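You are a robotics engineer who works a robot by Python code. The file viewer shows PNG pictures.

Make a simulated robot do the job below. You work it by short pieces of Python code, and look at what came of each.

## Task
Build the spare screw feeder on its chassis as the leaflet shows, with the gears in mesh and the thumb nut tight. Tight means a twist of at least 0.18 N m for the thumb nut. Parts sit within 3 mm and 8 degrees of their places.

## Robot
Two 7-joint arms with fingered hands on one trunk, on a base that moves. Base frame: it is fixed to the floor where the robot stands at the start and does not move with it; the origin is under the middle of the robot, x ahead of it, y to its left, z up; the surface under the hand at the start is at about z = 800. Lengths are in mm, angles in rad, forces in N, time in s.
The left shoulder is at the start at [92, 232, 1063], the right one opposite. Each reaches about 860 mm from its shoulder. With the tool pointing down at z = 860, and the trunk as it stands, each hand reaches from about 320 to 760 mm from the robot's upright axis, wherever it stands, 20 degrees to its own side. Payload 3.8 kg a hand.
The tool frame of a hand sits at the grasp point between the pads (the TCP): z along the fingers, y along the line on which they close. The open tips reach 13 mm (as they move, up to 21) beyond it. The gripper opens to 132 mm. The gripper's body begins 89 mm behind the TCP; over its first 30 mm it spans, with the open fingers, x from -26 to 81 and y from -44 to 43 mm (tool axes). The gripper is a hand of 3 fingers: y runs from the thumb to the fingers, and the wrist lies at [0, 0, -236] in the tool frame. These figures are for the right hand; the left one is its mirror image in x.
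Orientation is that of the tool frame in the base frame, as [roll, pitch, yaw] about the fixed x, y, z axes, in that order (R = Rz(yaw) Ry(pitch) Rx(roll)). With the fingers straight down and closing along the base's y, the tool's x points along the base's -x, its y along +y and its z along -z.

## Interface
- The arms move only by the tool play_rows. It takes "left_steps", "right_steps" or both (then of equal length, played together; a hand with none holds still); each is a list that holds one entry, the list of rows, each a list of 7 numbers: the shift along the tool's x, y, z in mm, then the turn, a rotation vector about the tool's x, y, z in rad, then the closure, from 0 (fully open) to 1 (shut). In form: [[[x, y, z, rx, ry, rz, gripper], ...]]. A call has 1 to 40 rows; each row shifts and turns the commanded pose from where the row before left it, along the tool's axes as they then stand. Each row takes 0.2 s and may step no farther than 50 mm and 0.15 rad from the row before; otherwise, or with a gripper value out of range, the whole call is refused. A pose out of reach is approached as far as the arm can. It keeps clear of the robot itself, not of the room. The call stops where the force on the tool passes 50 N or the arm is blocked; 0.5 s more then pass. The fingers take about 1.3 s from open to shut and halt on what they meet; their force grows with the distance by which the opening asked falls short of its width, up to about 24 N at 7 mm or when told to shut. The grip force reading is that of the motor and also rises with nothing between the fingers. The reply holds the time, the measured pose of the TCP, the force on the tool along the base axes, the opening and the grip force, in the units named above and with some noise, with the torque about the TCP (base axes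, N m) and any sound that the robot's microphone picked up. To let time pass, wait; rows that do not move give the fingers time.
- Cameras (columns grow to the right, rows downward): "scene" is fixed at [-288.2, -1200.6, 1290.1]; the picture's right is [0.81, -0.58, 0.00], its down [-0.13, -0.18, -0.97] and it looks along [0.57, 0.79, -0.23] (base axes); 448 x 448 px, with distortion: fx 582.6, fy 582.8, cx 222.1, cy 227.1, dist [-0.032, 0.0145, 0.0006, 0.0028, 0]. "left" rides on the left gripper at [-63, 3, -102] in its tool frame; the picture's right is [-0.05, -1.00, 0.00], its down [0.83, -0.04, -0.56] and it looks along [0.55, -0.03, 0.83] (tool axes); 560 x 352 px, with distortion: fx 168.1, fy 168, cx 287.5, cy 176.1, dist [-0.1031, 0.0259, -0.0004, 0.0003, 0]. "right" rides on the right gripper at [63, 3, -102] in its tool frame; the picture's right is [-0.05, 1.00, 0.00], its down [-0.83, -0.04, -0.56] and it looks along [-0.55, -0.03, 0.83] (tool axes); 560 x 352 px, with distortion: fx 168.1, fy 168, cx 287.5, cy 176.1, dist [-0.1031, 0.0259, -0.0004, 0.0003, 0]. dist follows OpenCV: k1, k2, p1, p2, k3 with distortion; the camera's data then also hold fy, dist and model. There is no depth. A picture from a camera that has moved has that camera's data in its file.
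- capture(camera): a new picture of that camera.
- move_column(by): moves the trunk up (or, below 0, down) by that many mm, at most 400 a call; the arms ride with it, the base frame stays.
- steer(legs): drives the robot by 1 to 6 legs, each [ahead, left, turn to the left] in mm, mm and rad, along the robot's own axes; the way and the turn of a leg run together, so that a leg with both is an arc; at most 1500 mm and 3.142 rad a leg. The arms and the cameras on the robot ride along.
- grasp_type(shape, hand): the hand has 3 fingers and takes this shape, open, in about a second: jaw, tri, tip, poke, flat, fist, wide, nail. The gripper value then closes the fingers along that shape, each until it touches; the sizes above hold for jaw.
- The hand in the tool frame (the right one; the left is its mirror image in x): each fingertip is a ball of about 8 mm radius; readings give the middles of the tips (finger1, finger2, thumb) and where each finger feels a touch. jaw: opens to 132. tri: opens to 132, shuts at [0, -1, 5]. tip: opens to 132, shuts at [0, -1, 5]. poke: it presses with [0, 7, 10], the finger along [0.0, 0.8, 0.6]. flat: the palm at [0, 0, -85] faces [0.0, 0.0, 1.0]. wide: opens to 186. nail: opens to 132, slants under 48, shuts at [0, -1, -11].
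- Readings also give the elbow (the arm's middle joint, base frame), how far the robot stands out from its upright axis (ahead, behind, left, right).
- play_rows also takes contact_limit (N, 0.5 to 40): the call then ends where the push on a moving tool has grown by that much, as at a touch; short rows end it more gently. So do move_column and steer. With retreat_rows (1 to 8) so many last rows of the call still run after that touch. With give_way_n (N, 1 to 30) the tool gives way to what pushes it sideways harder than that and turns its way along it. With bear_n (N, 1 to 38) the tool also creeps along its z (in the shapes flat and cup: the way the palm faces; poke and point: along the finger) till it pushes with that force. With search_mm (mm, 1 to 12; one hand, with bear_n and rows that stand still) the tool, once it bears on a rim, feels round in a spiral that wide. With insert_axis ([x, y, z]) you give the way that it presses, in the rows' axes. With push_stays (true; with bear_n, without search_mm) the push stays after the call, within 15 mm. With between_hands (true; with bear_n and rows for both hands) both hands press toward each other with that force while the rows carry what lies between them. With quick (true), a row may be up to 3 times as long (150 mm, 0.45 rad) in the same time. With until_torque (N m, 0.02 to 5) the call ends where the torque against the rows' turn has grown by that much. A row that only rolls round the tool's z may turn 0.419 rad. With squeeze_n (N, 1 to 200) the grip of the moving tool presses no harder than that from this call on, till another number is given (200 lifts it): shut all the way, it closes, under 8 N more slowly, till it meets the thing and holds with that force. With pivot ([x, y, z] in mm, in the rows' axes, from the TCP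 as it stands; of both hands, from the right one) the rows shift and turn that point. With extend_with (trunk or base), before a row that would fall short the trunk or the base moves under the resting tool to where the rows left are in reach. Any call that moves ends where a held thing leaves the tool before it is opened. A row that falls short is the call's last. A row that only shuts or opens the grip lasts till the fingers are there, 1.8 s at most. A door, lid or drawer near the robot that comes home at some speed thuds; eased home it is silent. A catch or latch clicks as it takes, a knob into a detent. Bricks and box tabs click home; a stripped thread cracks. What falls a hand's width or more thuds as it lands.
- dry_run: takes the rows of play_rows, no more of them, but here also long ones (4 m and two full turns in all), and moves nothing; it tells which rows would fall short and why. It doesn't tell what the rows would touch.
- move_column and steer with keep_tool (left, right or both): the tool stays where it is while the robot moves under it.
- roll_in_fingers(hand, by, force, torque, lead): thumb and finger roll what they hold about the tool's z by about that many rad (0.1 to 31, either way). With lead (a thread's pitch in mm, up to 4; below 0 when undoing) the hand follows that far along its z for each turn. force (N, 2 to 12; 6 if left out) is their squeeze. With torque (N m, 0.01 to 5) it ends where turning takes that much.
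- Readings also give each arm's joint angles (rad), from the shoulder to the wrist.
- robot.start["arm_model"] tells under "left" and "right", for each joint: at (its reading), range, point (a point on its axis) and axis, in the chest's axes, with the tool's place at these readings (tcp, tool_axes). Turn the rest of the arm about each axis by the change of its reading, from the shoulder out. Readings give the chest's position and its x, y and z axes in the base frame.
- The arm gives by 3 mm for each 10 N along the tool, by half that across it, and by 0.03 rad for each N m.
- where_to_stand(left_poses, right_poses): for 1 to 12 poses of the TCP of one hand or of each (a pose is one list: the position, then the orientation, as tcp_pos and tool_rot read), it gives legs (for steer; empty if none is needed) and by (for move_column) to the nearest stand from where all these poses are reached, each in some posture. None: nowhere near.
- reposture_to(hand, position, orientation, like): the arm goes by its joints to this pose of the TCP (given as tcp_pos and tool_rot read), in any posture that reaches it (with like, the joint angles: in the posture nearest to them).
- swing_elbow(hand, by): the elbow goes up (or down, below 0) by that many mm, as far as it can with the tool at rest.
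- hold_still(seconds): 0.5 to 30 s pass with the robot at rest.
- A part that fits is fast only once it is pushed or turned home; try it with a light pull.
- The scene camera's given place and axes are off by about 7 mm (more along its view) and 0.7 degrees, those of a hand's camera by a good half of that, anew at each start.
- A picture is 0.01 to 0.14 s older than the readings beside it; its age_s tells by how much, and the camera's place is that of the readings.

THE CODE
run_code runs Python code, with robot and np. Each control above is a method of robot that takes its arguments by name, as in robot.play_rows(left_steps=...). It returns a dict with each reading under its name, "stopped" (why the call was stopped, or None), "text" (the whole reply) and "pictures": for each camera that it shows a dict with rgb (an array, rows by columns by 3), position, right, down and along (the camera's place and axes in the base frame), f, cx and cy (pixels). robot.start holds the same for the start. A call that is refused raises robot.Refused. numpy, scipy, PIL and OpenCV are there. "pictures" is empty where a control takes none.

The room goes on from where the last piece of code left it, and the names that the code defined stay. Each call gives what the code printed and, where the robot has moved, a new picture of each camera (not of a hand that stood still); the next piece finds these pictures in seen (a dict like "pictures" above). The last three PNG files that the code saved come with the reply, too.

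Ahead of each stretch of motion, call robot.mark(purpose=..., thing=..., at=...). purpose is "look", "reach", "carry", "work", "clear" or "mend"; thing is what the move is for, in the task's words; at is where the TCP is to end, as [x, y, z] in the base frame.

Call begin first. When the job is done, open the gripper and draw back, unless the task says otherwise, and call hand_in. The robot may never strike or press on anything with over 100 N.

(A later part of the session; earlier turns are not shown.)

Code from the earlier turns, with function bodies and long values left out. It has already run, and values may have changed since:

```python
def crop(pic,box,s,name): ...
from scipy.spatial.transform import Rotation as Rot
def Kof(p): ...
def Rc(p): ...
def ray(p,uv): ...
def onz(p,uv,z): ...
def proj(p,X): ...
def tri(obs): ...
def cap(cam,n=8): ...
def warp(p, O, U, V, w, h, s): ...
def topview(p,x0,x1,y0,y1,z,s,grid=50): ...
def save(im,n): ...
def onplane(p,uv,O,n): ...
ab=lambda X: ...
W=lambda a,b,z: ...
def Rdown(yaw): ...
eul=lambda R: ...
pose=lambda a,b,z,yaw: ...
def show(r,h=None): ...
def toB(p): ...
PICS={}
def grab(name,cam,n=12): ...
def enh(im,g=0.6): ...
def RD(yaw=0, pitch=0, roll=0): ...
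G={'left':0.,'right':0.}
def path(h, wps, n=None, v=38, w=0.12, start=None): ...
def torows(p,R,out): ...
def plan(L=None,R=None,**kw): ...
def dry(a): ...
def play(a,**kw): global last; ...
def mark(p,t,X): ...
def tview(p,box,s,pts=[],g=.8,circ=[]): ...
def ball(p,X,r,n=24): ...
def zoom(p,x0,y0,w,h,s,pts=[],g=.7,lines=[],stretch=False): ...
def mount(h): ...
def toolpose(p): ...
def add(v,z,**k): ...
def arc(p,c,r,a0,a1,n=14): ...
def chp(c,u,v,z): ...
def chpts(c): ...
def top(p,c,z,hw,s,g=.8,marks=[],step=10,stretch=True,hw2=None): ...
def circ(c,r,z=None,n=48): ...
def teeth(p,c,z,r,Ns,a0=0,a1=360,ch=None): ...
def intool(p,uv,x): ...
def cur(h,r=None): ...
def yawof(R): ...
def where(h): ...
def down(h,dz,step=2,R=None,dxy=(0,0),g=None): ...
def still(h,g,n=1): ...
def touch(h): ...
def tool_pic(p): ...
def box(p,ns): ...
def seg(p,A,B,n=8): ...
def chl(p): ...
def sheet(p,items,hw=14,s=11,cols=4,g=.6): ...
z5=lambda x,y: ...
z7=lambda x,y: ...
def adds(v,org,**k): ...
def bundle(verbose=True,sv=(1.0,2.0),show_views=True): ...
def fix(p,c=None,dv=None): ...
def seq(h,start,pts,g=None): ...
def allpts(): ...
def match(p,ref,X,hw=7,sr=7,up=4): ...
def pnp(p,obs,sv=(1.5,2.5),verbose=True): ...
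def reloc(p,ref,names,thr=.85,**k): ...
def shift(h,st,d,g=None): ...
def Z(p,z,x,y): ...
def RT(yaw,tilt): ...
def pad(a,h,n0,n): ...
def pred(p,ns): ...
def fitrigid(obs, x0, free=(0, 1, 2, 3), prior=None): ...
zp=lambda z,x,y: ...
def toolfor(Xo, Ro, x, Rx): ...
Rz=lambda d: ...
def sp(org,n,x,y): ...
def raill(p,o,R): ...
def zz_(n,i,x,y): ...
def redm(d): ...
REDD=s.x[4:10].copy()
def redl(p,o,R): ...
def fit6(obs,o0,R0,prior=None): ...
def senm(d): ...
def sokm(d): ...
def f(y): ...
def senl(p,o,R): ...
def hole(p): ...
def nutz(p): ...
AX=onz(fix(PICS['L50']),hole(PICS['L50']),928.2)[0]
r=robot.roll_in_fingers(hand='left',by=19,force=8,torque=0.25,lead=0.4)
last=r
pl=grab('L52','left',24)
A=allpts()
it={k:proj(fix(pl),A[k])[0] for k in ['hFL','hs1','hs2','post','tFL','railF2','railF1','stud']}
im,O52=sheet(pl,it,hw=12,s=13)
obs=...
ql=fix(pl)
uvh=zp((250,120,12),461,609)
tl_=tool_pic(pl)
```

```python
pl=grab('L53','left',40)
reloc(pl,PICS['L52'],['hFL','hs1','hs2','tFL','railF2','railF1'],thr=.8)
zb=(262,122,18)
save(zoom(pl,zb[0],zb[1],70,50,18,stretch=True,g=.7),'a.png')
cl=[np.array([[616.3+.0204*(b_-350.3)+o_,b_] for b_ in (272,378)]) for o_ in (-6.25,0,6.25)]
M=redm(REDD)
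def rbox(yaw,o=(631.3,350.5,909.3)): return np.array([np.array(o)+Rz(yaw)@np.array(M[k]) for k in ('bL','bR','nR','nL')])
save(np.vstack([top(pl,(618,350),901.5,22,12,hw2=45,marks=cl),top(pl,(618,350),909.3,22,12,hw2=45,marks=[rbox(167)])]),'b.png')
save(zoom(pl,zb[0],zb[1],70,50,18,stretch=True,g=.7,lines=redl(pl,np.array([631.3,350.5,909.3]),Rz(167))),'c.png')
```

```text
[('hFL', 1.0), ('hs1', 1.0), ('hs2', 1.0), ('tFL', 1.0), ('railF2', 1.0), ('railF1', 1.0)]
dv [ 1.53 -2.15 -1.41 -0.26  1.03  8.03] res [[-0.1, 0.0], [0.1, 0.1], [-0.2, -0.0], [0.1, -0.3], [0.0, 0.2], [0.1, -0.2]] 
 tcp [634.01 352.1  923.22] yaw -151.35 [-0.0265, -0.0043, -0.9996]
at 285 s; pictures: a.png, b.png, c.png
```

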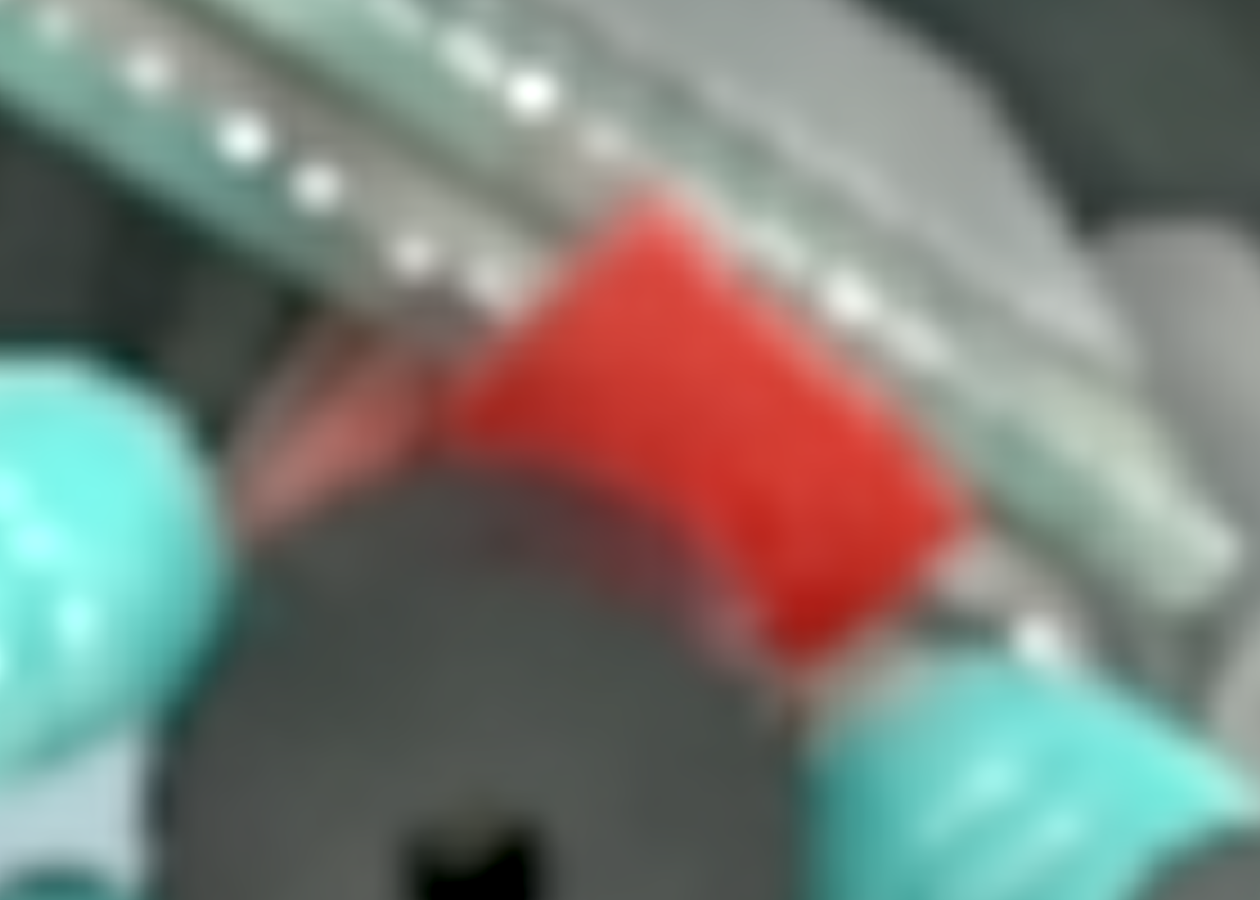

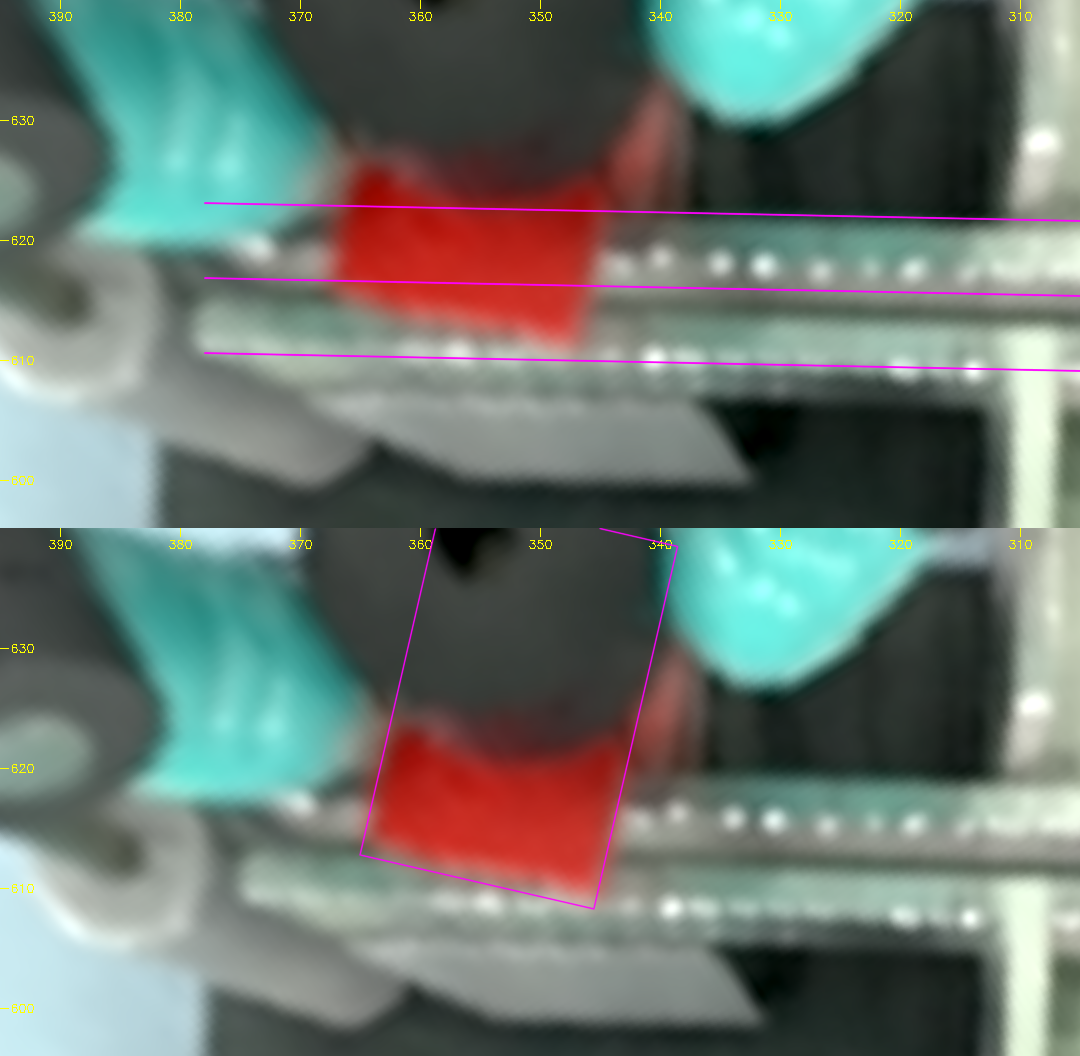

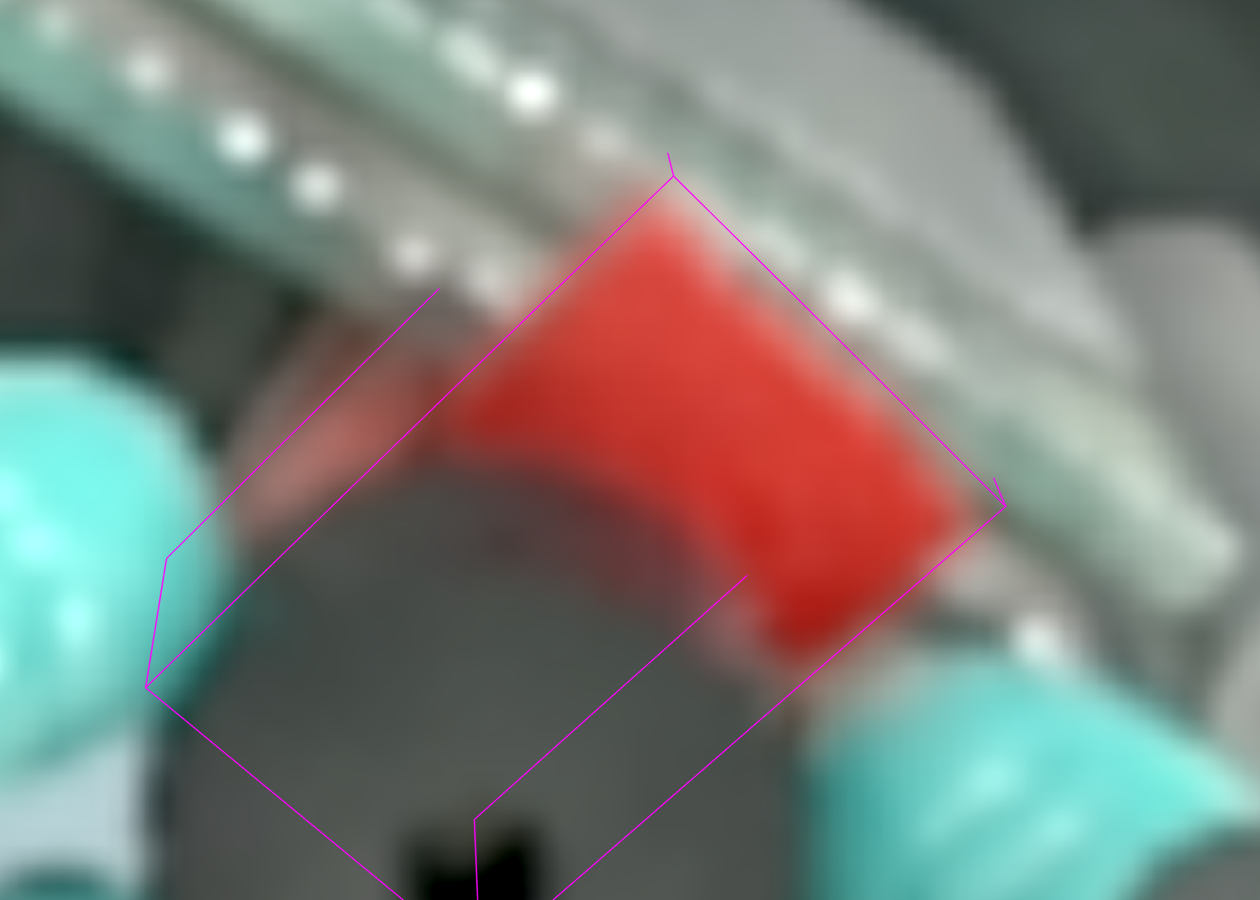

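```python
ql=fix(pl); stL=(ql['tp'],ql['tR']); G['left']=0.83
wL=[((635,356,924),RD(-140),.76),((638,364.5,922.5),RD(-115),.72),((641,375,918.8),RD(-90),.72)]
a={'left':path('left',wL,start=stL)}
def poses(st,rows):
    p,R=st[0].copy(),st[1].copy(); out=[]
    for w_ in rows:
        p=p+R@np.array(w_[:3]); R=R@Rot.from_rotvec(w_[3:6]).as_matrix(); out.append((p,R,w_[6]))
    return out
for p_,R_,g_ in poses(stL,a['left']):
    h_=8.5+66*(1-g_); tips_=[p_+R_@np.array(t) for t in [(-12,h_,5),(12,h_,5),(0,-h_-.5,3.9)]]
    print(round(g_,2),[(t.round().tolist(),round(float(np.hypot(*(t[:2]-[631.2,350.4]))),1)) for t in tips_])
dry(a)
```

```text
0.81 [([635.0, 329.0, 919.0], 21.8), ([655.0, 342.0, 918.0], 25.8), ([623.0, 371.0, 920.0], 22.7)]
0.78 [([639.0, 329.0, 919.0], 22.6), ([658.0, 344.0, 919.0], 27.9), ([620.0, 374.0, 920.0], 25.9)]
0.75 [([644.0, 331.0, 919.0], 23.1), ([661.0, 348.0, 919.0], 30.1), ([618.0, 375.0, 920.0], 28.4)]
0.74 [([648.0, 334.0, 919.0], 23.6), ([663.0, 352.0, 919.0], 32.2), ([616.0, 376.0, 920.0], 29.6)]
0.73 [([652.0, 337.0, 918.0], 24.8), ([665.0, 357.0, 918.0], 34.8), ([615.0, 376.0, 919.0], 30.6)]
0.72 [([656.0, 341.0, 918.0], 26.8), ([667.0, 362.0, 918.0], 37.9), ([613.0, 376.0, 919.0], 31.3)]
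0.72 [([660.0, 346.0, 917.0], 28.9), ([668.0, 368.0, 917.0], 40.9), ([613.0, 376.0, 918.0], 31.4)]
0.72 [([663.0, 351.0, 916.0], 31.4), ([668.0, 374.0, 916.0], 44.1), ([613.0, 376.0, 917.0], 31.2)]
0.72 [([665.0, 356.0, 915.0], 34.6), ([668.0, 380.0, 915.0], 47.6), ([613.0, 375.0, 916.0], 30.9)]
0.72 [([667.0, 361.0, 914.0], 37.3), ([668.0, 385.0, 914.0], 50.4), ([613.0, 375.0, 915.0], 30.5)]
0.72 [([668.0, 363.0, 914.0], 38.9), ([668.0, 387.0, 914.0], 51.9), ([614.0, 375.0, 915.0], 30.3)]
dry: 11 rows; every row is in reach
left fingertips at the last pose, as now bent (base frame): [[732.0, 171.0, 915.0], [737.0, 195.0, 915.0], [697.0, 194.0, 916.0]]
at 285 s; pictures: scene
```

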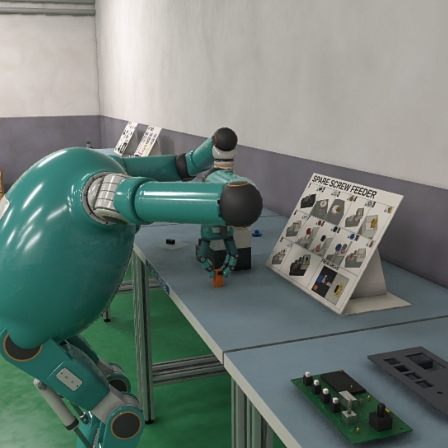

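```python
for w_ in a['left']: w_[6]=min(w_[6],.74)
mark('mend','red block',(641,367,918.8))
r=play(a); touch('left'); where('left')
pl=grab('L54','left',32)
A=allpts()
it={k:proj(fix(pl),A[k])[0] for k in ['hFL','hBL','hs1','hs2','post','tFL','railF2','railF1']}
im,O54=sheet(pl,it,hw=12,s=13); save(im,'a.png')
ql=fix(pl); tips_=[ql['tp']+ql['tR']@np.array(t) for t in last['left_fingertips']]; print(np.round(tips_,1))
save(top(pl,(622,358),909.3,24,14,hw2=40,marks=[rbox(167,(632,350.5,909.3))]+[circ(t,8) for t in tips_]),'b.png')
```

```text
stopped: None
left ab [640.   376.12 919.8 ] F [-0.6   0.66 -0.9 ] T [0.002, 0.032, 0.05] w 35.6 gf 0.1 q [2.08, 0.87, -1.15, 1.88, -1.39, 1.71, -1.66]
['clock: 287.0', "left joints allow a turn about the tool's z of: [1.222, -4.712]"]
[]
left tcp [639.24 375.31 919.99] yaw -90.52 z axis [0.0022, -0.0033, -1.0] tips [[-12.3, 26.5, 6.2], [12.9, 26.1, 5.0], [0.0, -26.9, 4.1]]
[[665.6 362.8 913.9]
 [665.5 388.  915. ]
 [612.3 375.5 915.8]]
at 287 s; pictures: scene, left, a.png, b.png
```

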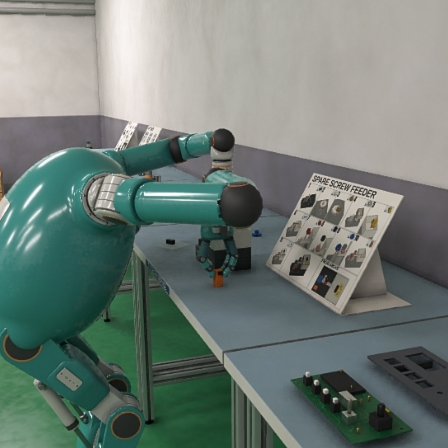

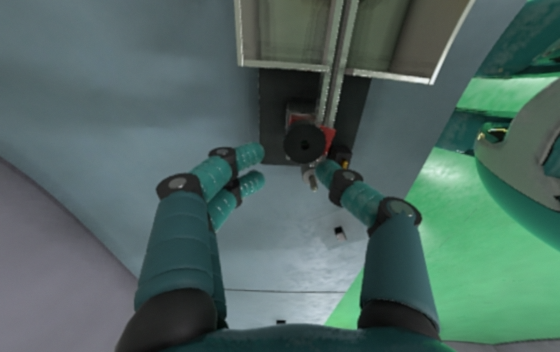

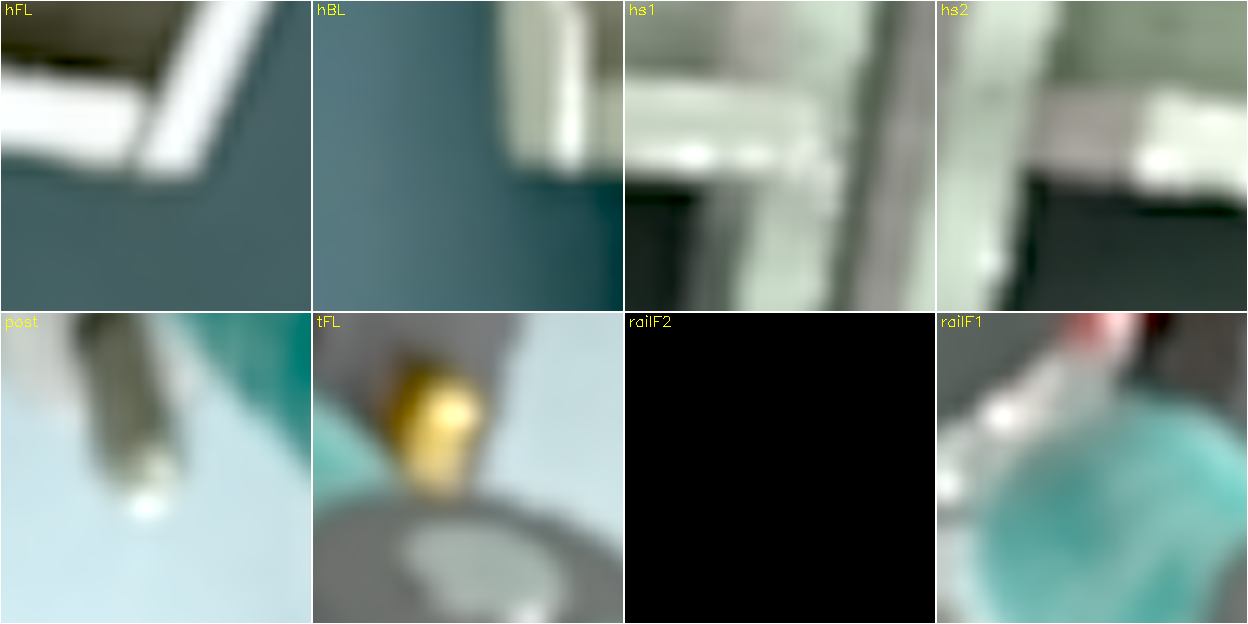

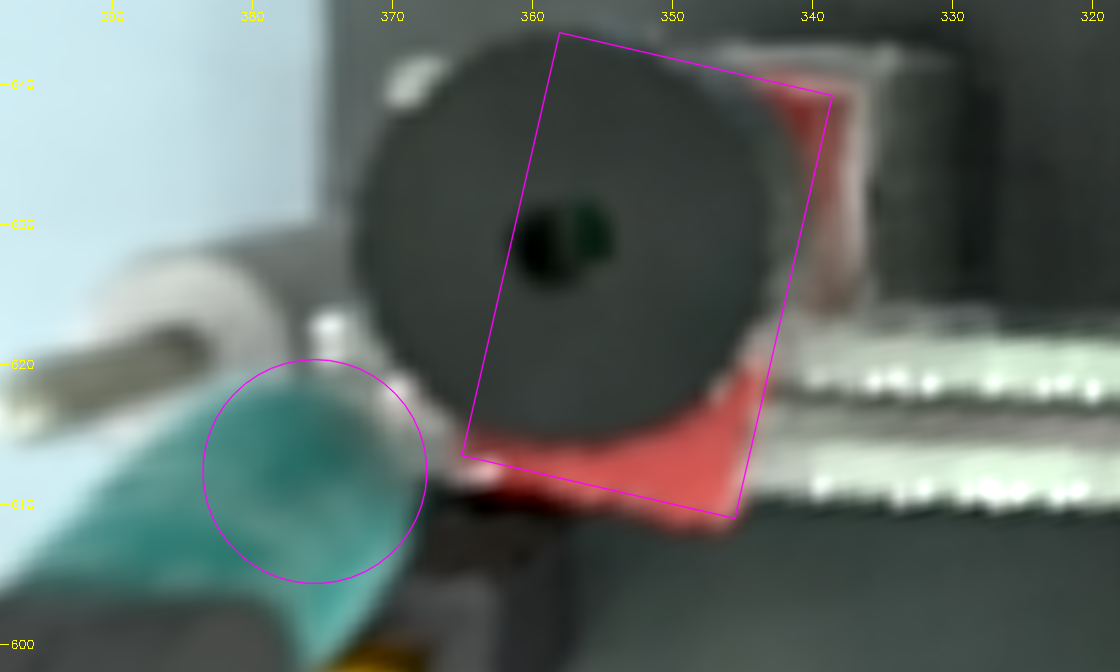

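```python
obs=[(A['hFL'],sp(O54,'hFL',198,182)),(A['hBL'],sp(O54,'hBL',512,172)),(A['hs1'],sp(O54,'hs1',815,180)),(A['hs2'],sp(O54,'hs2',1133,187)),(A['post'],sp(O54,'post',145,487))]
pnp(pl,obs); ql=fix(pl); th_=ql['tp']+ql['tR']@np.array(last['left_fingertips'][2]); print('thumb',th_)
stL=(ql['tp'],ql['tR']); p0,R0=stL
pts=[(p0+np.array([614.8,b_,914.2])-th_,R0) for b_ in (373,371,369.8,368.8,367.8)]
r=play(seq('left',stL,pts),contact_limit=3); touch('left')
pl=grab('L55','left',32)
reloc(pl,PICS['L54'],['hFL','hBL','hs1','hs2','post','gBL'],thr=.8)
ql=fix(pl); tips_=[ql['tp']+ql['tR']@np.array(t) for t in last['left_fingertips']]; print(np.round(tips_,1))
save(top(pl,(622,358),909.3,24,14,hw2=40,marks=[rbox(178.83)]+[circ(t,8) for t in tips_]),'b.png')
```

```text
dv [ 1.59 -0.73 -0.6  -0.78 -0.37  1.68] res [[-0.1, 0.5], [-0.5, 0.0], [0.1, 0.2], [-0.1, -0.4], [2.3, -0.4]] 
 tcp [640.83 374.58 919.39] yaw -90.42 [0.0026, -0.004, -1.0]
thumb [613.94 374.76 915.22]
stopped: None
left ab [640.67 368.2  919.8 ] F [ 0.12 -0.07 -0.4 ] T [0.017, 0.015, 0.03] w 35.6 gf 0.1 q [2.09, 0.85, -1.15, 1.86, -1.39, 1.71, -1.66]
['clock: 288.2', "left joints allow a turn about the tool's z of: [1.222, -4.712]"]
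[]
[('hFL', 0.99), ('hBL', 0.96), ('hs1', 0.96), ('hs2', 0.98), ('post', 0.94), ('gBL', 0.98)]
dv [ 1.33 -1.2   0.1  -1.27  0.66  1.53] res [[0.1, -0.2], [0.1, 0.6], [0.2, -0.2], [-0.8, 0.1], [0.0, 0.3], [0.1, -3.5]] 
 tcp [642.13 368.31 917.91] yaw -90.62 [0.0008, -0.0044, -1.0]
[[668.5 355.7 911.8]
 [668.4 380.9 912.9]
 [615.2 368.6 913.8]]
at 288 s; pictures: scene, left, b.png
```

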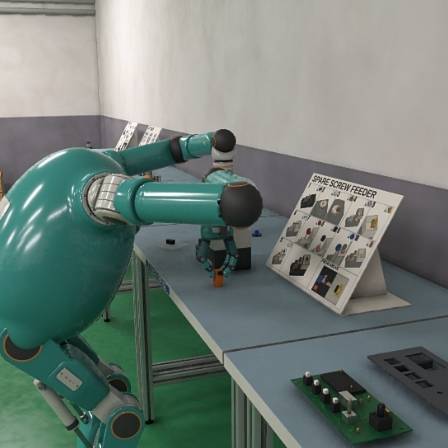

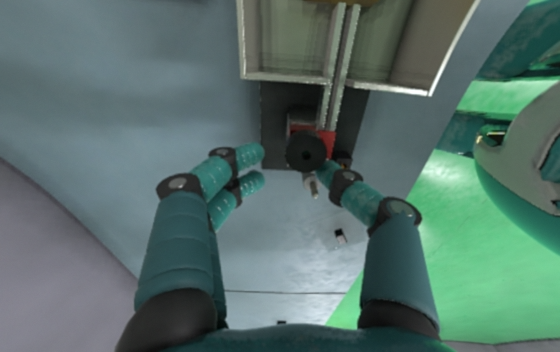

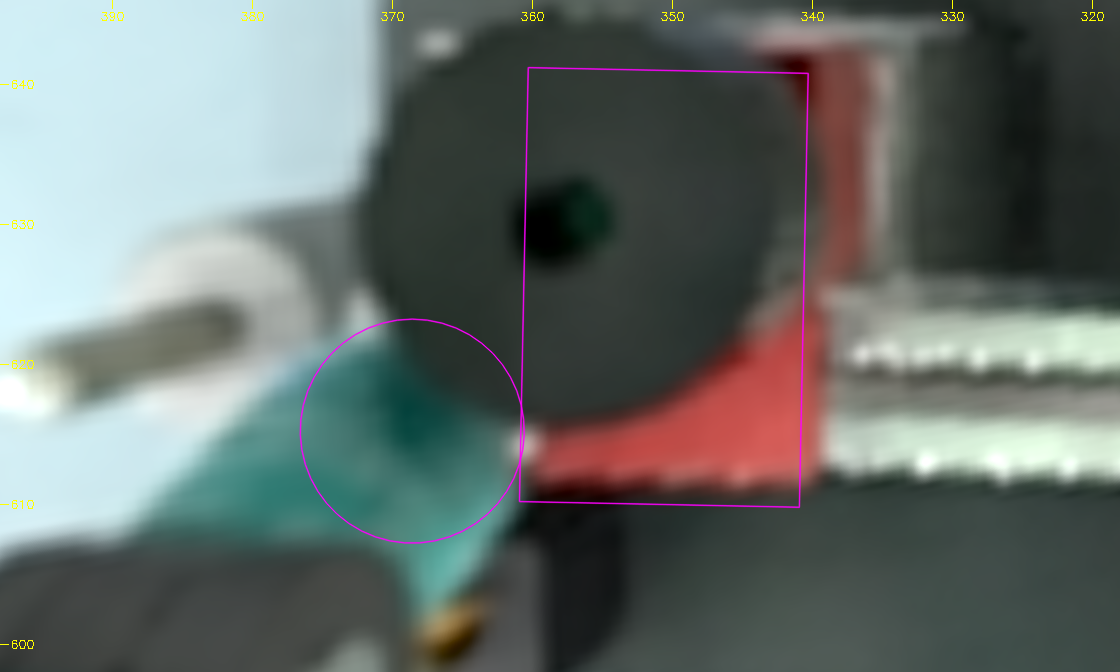

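```python
stL=(ql['tp'],ql['tR']); p0,R0=stL
ax=np.array([631.3,350.2,0]); zT=926.6
def onnut(yaw): return np.r_[ax[:2],zT]-Rz(yaw)@np.array([0,1.5,0])
wL=[(p0+[-2,1.5,4],RD(-88),.74),((635,362,zT),RD(-70),.70),((631.5,352,zT),RD(-35),.73),(onnut(0),RD(0),.78)]
a={'left':path('left',wL,start=stL,w=.135)}
for p_,R_,g_ in poses(stL,a['left']):
    h_=8.5+66*(1-g_); tips_=[p_+R_@np.array(t) for t in [(-12,h_,5),(12,h_,5),(0,-h_-.5,3.9)]]
    print(round(g_,2),[(t.round().tolist(),round(float(np.hypot(*(t[:2]-ax[:2]))),1)) for t in tips_])
mark('reach','thumb nut',onnut(0))
r=play(a); touch('left'); where('left')
pl=grab('L56','left',32)
reloc(pl,PICS['L51'],['hBL','hBR','hFL','tBL','lugBL','gBL'],thr=.8)
tl_=tool_pic(pl); f_=np.array(last['left_fingertips'])
save(np.hstack([zoom(PICS[n],250,120,70,75,9,stretch=True,g=.7) for n in ('L51','L56')]),'a.png')
save(top(tl_,(0,0),-1.5,30,14,g=.6,marks=[[(0,0)],circ((0,1.5,0),13)]+[circ((-t[0],t[1],0),8) for t in f_]),'b.png')
```

```text
0.74 [([666.0, 359.0, 918.0], 35.9), ([665.0, 383.0, 918.0], 46.9), ([613.0, 368.0, 919.0], 25.5)]
0.72 [([666.0, 360.0, 920.0], 35.8), ([661.0, 384.0, 920.0], 45.1), ([610.0, 362.0, 921.0], 24.4)]
0.7 [([666.0, 360.0, 922.0], 35.8), ([658.0, 383.0, 922.0], 42.4), ([608.0, 354.0, 923.0], 23.4)]
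0.7 [([665.0, 361.0, 922.0], 35.0), ([654.0, 383.0, 922.0], 39.9), ([608.0, 348.0, 923.0], 23.0)]
0.71 [([663.0, 363.0, 922.0], 33.7), ([649.0, 383.0, 922.0], 37.0), ([610.0, 342.0, 923.0], 23.2)]
0.72 [([660.0, 364.0, 922.0], 32.2), ([645.0, 382.0, 922.0], 34.3), ([612.0, 337.0, 923.0], 24.0)]
0.73 [([658.0, 365.0, 922.0], 30.8), ([640.0, 381.0, 922.0], 32.0), ([614.0, 332.0, 923.0], 24.8)]
0.73 [([656.0, 367.0, 922.0], 29.7), ([635.0, 380.0, 922.0], 30.2), ([617.0, 329.0, 923.0], 25.3)]
0.74 [([653.0, 369.0, 922.0], 28.4), ([631.0, 379.0, 922.0], 28.5), ([621.0, 327.0, 923.0], 25.5)]
0.76 [([650.0, 370.0, 922.0], 27.0), ([627.0, 377.0, 922.0], 26.9), ([624.0, 326.0, 923.0], 25.6)]
0.77 [([647.0, 371.0, 922.0], 25.8), ([623.0, 374.0, 922.0], 25.6), ([627.0, 325.0, 923.0], 25.6)]
0.78 [([645.0, 371.0, 922.0], 25.0), ([621.0, 373.0, 922.0], 24.9), ([630.0, 325.0, 923.0], 25.3)]
0.78 [([643.0, 372.0, 922.0], 24.6), ([619.0, 372.0, 922.0], 24.6), ([631.0, 325.0, 923.0], 25.0)]
stopped: None
left ab [629.88 347.82 928.  ] F [ 1.13  0.42 -0.3 ] T [0.025, -0.014, -0.02] w 28.5 gf 0.1 q [2.17, 0.82, -1.25, 1.85, -1.34, 1.64, -0.04]
['clock: 291.3', "left joints allow a turn about the tool's z of: [2.967, -3.142]"]
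[]
left tcp [629.75 348.82 926.81] yaw -0.14 z axis [0.0029, 0.0026, -1.0] tips [[-12.0, 22.2, 4.8], [11.9, 21.6, 6.0], [0.4, -24.8, 3.9]]
[('hBL', 0.97), ('hBR', 0.96), ('hFL', 0.95), ('tBL', 1.0), ('lugBL', 0.94), ('gBL', 0.97)]
dv [-0.73  0.04  0.91  0.81  0.52  2.1 ] res [[0.0, 0.4], [0.1, 0.0], [0.1, 0.1], [-0.4, 1.2], [0.2, -1.3], [-0.2, -0.4]] 
 tcp [629.02 348.86 927.72] yaw -0.02 [0.0024, 0.0034, -1.0]
at 291 s; pictures: scene, left, a.png, b.png
```

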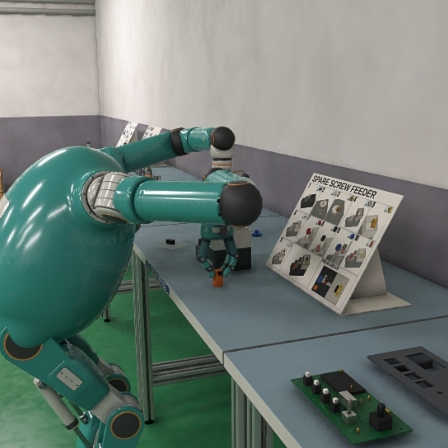

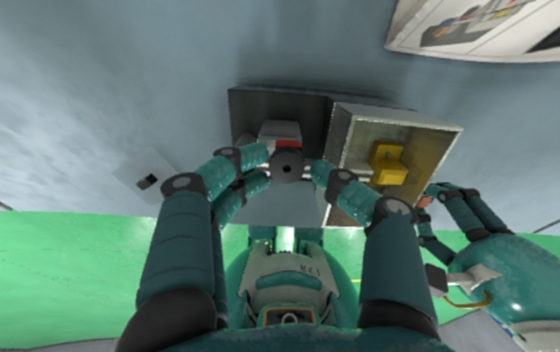

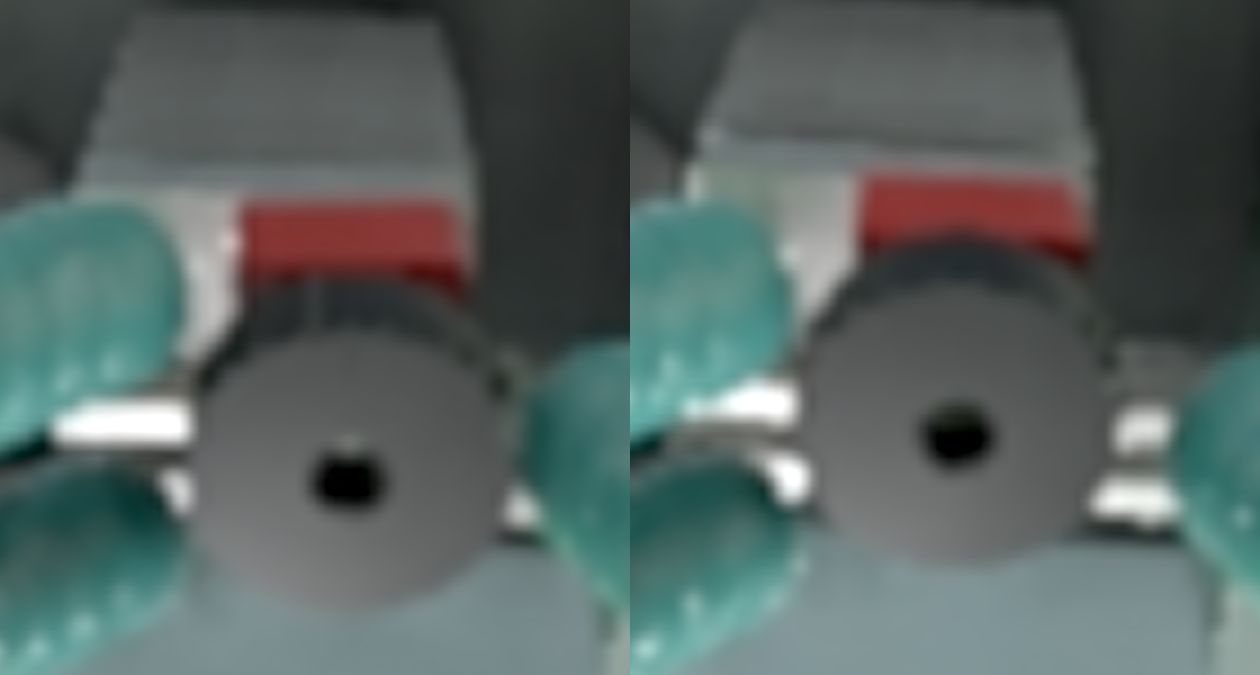

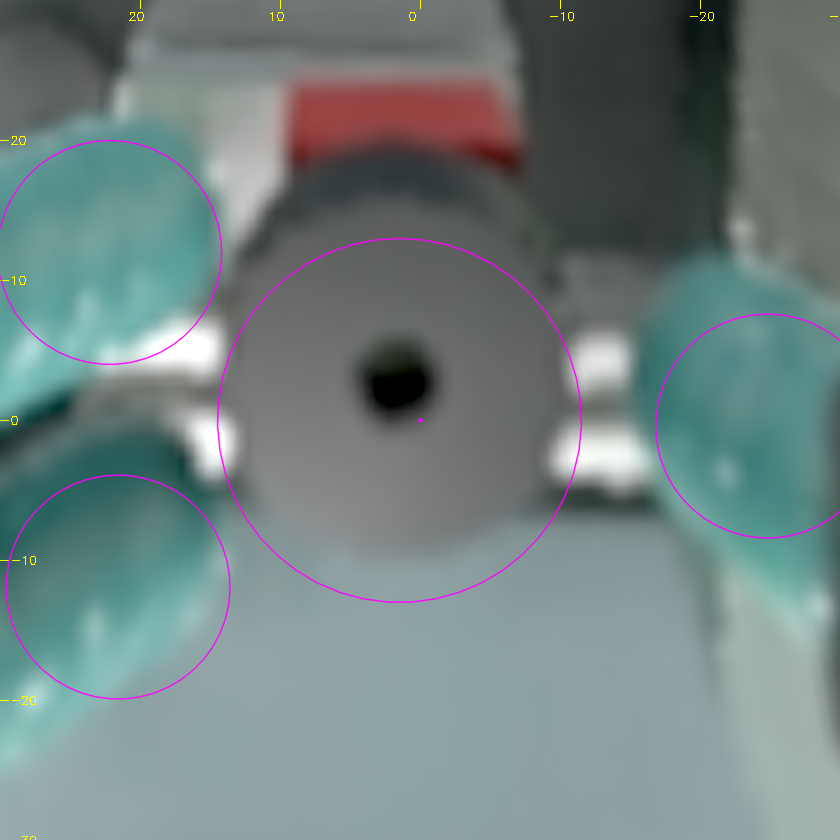

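```python
ql=fix(pl); uvh=zp((250,120,9),958-630,435); d=ray(ql,uvh)[0]; o=ql['position']; X=o+(AX-o[0])/d[0]*d; print('nut top',X)
stL=(ql['tp'],ql['tR']); tg=np.array([630.8,349.0,min(max(X[2]+1.4,926.2),927.2)]); print(tg)
r=play(seq('left',stL,[(tg,RD(0))],g=.82))
pl=grab('L57','left',16); reloc(pl,PICS['L56'],['hBL','hBR','hFL','tBL','lugBL','gBL'],thr=.8)
mark('work','thumb nut',tg)
r=robot.roll_in_fingers(hand='left',by=7.8,force=8,torque=0.25,lead=0.4); last=r; show(r); print([l for l in r['text'].split('\n') if not l.startswith(('right_','trunk','robot x','stands','chest'))])
pl=grab('L58','left',32); where('left')
save(zoom(pl,240,110,100,90,10,stretch=True,g=.6),'a.png')
```

```text
nut top [630.56 350.42 923.96]
[630.8 349.  926.2]
stopped: None
left ab [630.61 348.55 925.9 ] F [ 0.39  0.84 -0.8 ] T [-0.022, 0.004, -0.04] w 26.4 gf 0.1 q [2.17, 0.81, -1.25, 1.85, -1.34, 1.64, -0.04]
['clock: 292.0', "left joints allow a turn about the tool's z of: [2.967, -3.142]"]
[('hBL', 0.98), ('hBR', 0.99), ('hFL', 0.99), ('tBL', 1.0), ('lugBL', 0.94), ('gBL', 0.98)]
dv [-1.37 -0.28 -0.03  1.13 -0.97  0.85] res [[0.1, 0.2], [-0.0, -0.2], [-0.1, -0.2], [-0.0, -0.1], [-0.1, 0.4], [0.1, 0.0]] 
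 tcp [630.06 348.5  925.95] yaw -0.11 [0.0027, 0.0043, -1.0]
stopped: the twist at the wrist rose to the torque asked for
left ab [634.39 352.83 923.7 ] F [-1.75 -0.8   0.6 ] T [-0.005, 0.019, -0.02] w 27.9 gf 0.1 q [2.01, 0.76, -1.05, 1.84, -1.44, 1.8, -0.94]
right ab [532.32 129.48 840.2 ] F [-0.21 -1.1   0.2 ] T [0.005, -0.019, 0.0] w 17.7 gf 11.7 q [1.62, 1.43, -0.98, 2.5, 1.65, -1.57, 1.38]
['clock: 328.9', 'left_tcp_pos: [706.2, 168.0, 923.7]', 'left_tool_rot: [-3.14, -0.002, 1.964]', 'left_force: [-1.9, -0.3, 0.6]', 'left_mean force: [-0.68, -0.45, -0.07]', 'left_ft_torque: [0.0, 0.02, -0.02]', 'left_grip_width: 27.9', 'left_grasp_force: 0.1', 'left_shape: tip', 'left_fingertips: [[-13.0, 21.7, 6.0], [11.6, 22.0, 5.5], [-0.4, -25.0, 5.5]]', 'left_touch: [-, -, [0.5, -16.5, 4.7]]', 'left_joint angles: [2.014, 0.761, -1.049, 1.84, -1.445, 1.801, -0.935]', 'left_elbow: [749.1, 457.7, 1084.8]', 'fingers rolled: 3.857', 'strokes: 5', 'stopped: the twist at the wrist rose to the torque asked for']
left tcp [635.21 353.17 922.65] yaw -51.84 z axis [-0.0027, -0.0013, -1.0] tips [[-13.0, 21.7, 6.0], [11.6, 22.0, 5.5], [-0.4, -25.0, 5.5]]
at 329 s; pictures: scene, left, a.png
```

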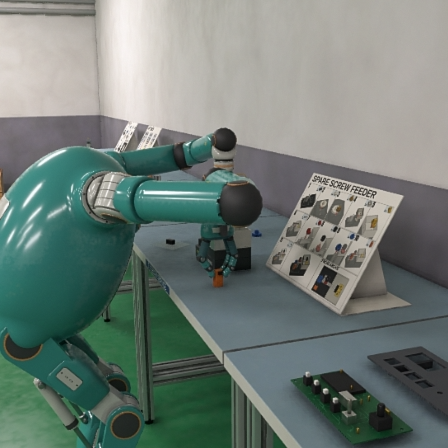

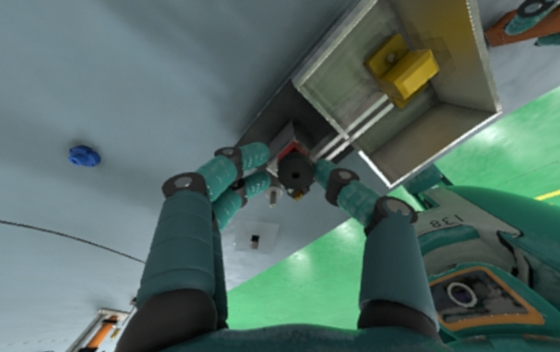

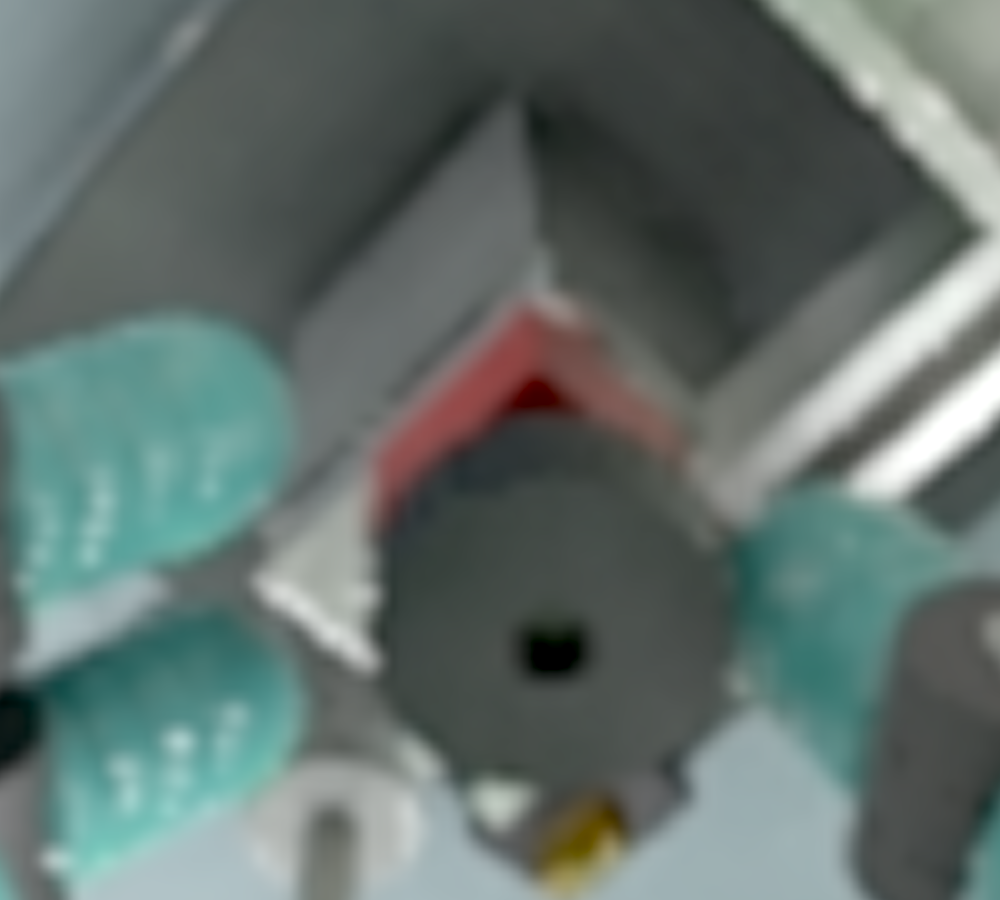

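```python
pl['dv']=None
it={k:proj(fix(pl),A[k])[0] for k in ['hFL','hBL','hs1','hs2','hFR','railF2','lugBL','pBR']}
im,O58=sheet(pl,it,hw=12,s=13); save(im,'a.png')
save(top(pl,(630,352),896,24,14,hw2=40,marks=[rbox(178.83)]),'b.png')
```

```text
at 329 s; pictures: a.png, b.png
```

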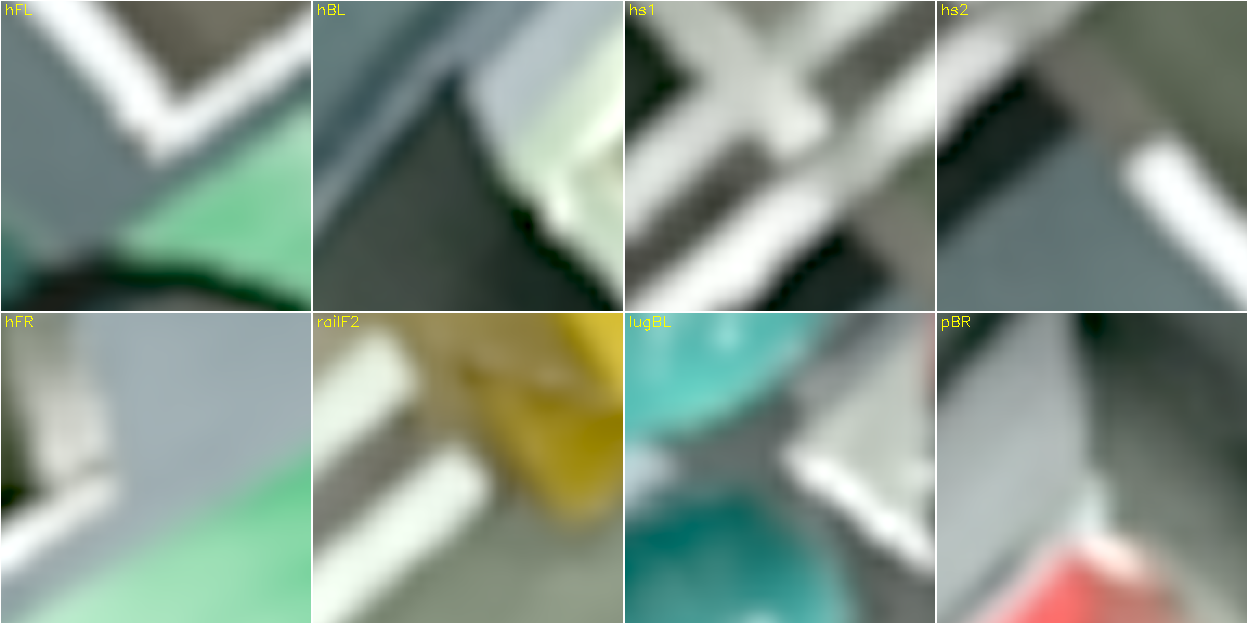

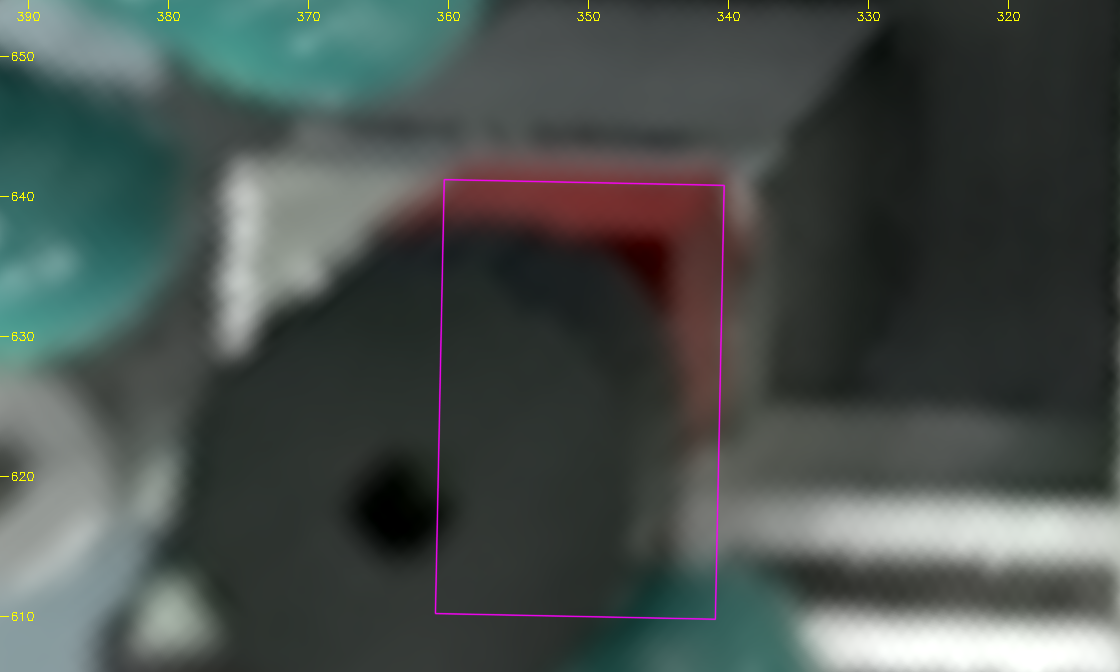

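```python
obs=[(A['hFL'],sp(O58,'hFL',158,166)),(A['hBL'],sp(O58,'hBL',503,163)),(A['hs1'],sp(O58,'hs1',783,166)),(A['hs2'],sp(O58,'hs2',1120,176)),(A['hFR'],sp(O58,'hFR',122,490)),(A['railF2'],sp(O58,'railF2',495,487)),(A['lugBL'],sp(O58,'lugBL',780,455))]
pnp(pl,obs); ql=fix(pl); uvh=zp((240,110,10),551,650)
for z_ in (922,923,924,925): print(z_,onz(ql,uvh,z_))
Xn=onz(ql,uvh,923.7); stL=(ql['tp'],ql['tR'])
tg=np.r_[Xn[:2],923.8]-Rz(-12)@np.array([-.2,1.5,0]); print(tg)
G['left']=.79
a={'left':path('left',[(stL[0]+(tg-stL[0])*.8,RD(-42),.78),(tg,RD(-12),.80)],start=stL,w=.14)}
mark('work','thumb nut',tg)
r=play(a); touch('left')
pl=grab('L59','left',32); reloc(pl,PICS['L57'],['hBL','hBR','hFL','tBL','lugBL','gBL'],thr=.75)
tl_=tool_pic(pl); f_=np.array(last['left_fingertips'])
save(top(tl_,(0,0),0,30,14,g=.6,marks=[[(0,0)],circ((-.2,1.5,0),13)]+[circ((-t[0],t[1],0),8) for t in f_]),'b.png')
```

```text
dv [ 1.27  0.4   0.98 -2.05  1.75  6.53] res [[-0.2, -0.4], [-0.3, 0.0], [0.7, 0.1], [-0.7, -0.7], [0.6, 0.3], [-1.3, 0.1], [1.0, 0.7]] 
 tcp [636.48 353.58 923.63] yaw -51.47 [-0.0045, -0.0034, -1.0]
922 [631.06 352.49 922.  ]
923 [631.55 352.04 923.  ]
924 [632.03 351.58 924.  ]
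925 [632.52 351.13 925.  ]
[631.77 350.21 923.8 ]
stopped: None
left ab [630.71 350.03 923.3 ] F [-0.54  0.06  0.5 ] T [-0.019, -0.005, -0.01] w 26.1 gf 0.1 q [2.09, 0.79, -1.14, 1.85, -1.39, 1.73, -0.24]
['clock: 330.7', "left joints allow a turn about the tool's z of: [2.793, -3.316]"]
[]
[('hBL', 0.96), ('hBR', 0.98), ('hFL', 0.79), ('tBL', 1.0), ('lugBL', 0.7), ('gBL', 0.9)]
dv [ 0.2  -1.36  0.79 -1.23  0.52  0.43] res [[-0.1, -0.1], [0.1, 0.1], [0.3, 0.1], [0.2, -0.2], [-0.3, 0.1]] 
 tcp [630.79 350.37 923.93] yaw -12.19 [-0.0003, 0.0038, -1.0]
at 331 s; pictures: scene, left, b.png
```

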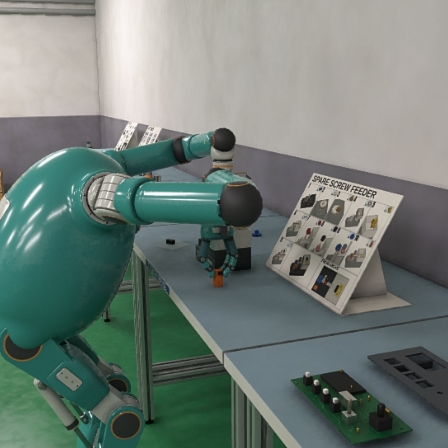

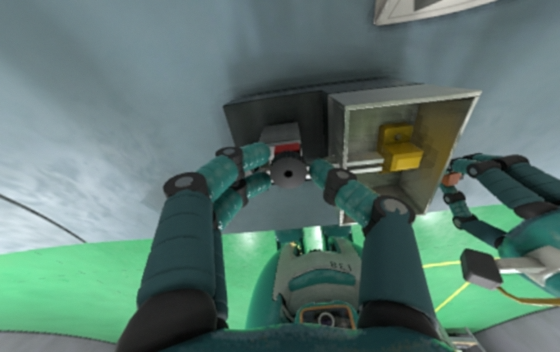

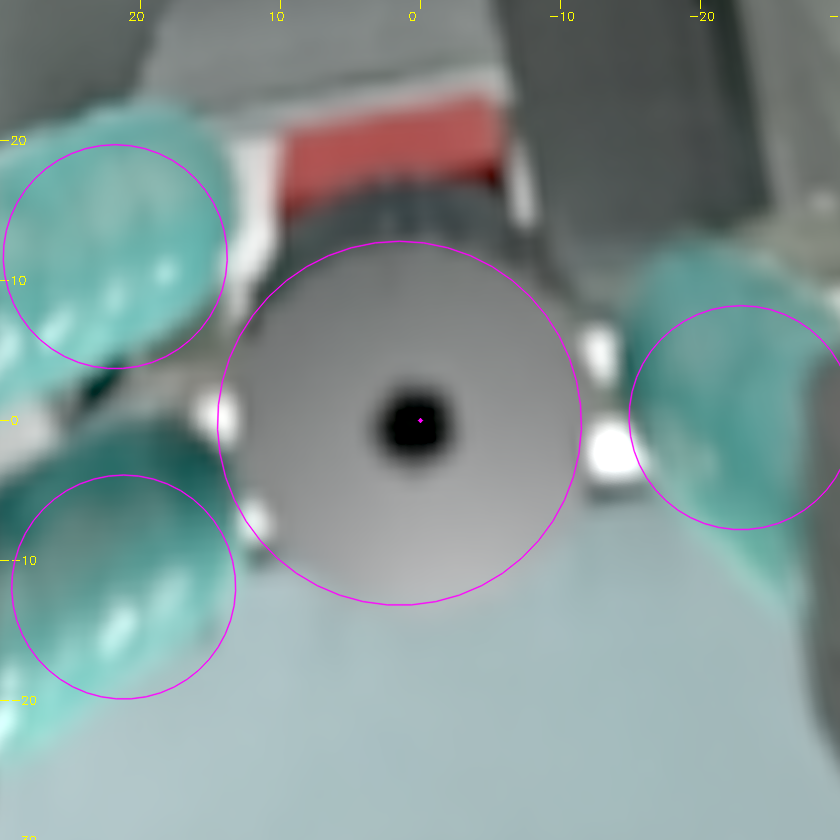

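```python
r=play({'left':[[0,-0.9,0,0,0,0,.83],[0,0,0,0,0,0,1.0]]},squeeze_n=20); touch('left'); print(last['left_fingertips'])
y0_=yawof(cur('left')[1])
r=play({'left':[[0,0,0,0,0,0.035,1.0]]*16},until_torque=0.22,pivot=[0,1.4,0]); touch('left'); print(last['left_fingertips'])
print('turned',yawof(cur('left')[1])-y0_)
pl=grab('L60','left',16)
save(zoom(pl,240,110,100,90,10,stretch=True,g=.6),'a.png')
```

```text
stopped: None
left ab [629.36 348.92 922.3 ] F [ 2.04 -1.71 -0.5 ] T [0.022, -0.004, -0.01] w 19.7 gf 19.9 q [2.09, 0.78, -1.14, 1.85, -1.4, 1.73, -0.24]
['clock: 331.9', "left joints allow a turn about the tool's z of: [2.793, -3.316]"]
['left_touch: [[-6.5, 13.3, 3.2], [8.4, 11.8, 4.3], [-0.2, -10.8, 4.0]]']
[[-12.0, 15.8, 4.0], [11.4, 16.3, 5.0], [-0.3, -16.6, 3.3]]
stopped: stopped in row 15 (left hand): the torque grew by the amount asked; the commanded pose is now the measured one
left ab [628.05 350.63 923.6 ] F [-3.84  0.37  0.1 ] T [0.022, -0.004, 0.14] w 19.1 gf 20.6 q [2.1, 0.79, -1.13, 1.86, -1.39, 1.74, -0.68]
['clock: 337.3', "left joints allow a turn about the tool's z of: [2.269, -4.014]", 'stopped in row 15 (left hand): the torque grew by the amount asked; the commanded pose is now the measured one']
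['left_touch: [[-8.9, 12.9, 5.0], [6.7, 11.5, 3.6], [0.1, -9.4, 3.3]]']
[[-11.5, 17.2, 4.7], [12.2, 14.5, 3.9], [-0.5, -16.4, 2.7]]
turned -26.024883304116837
at 337 s; pictures: scene, left, a.png
```

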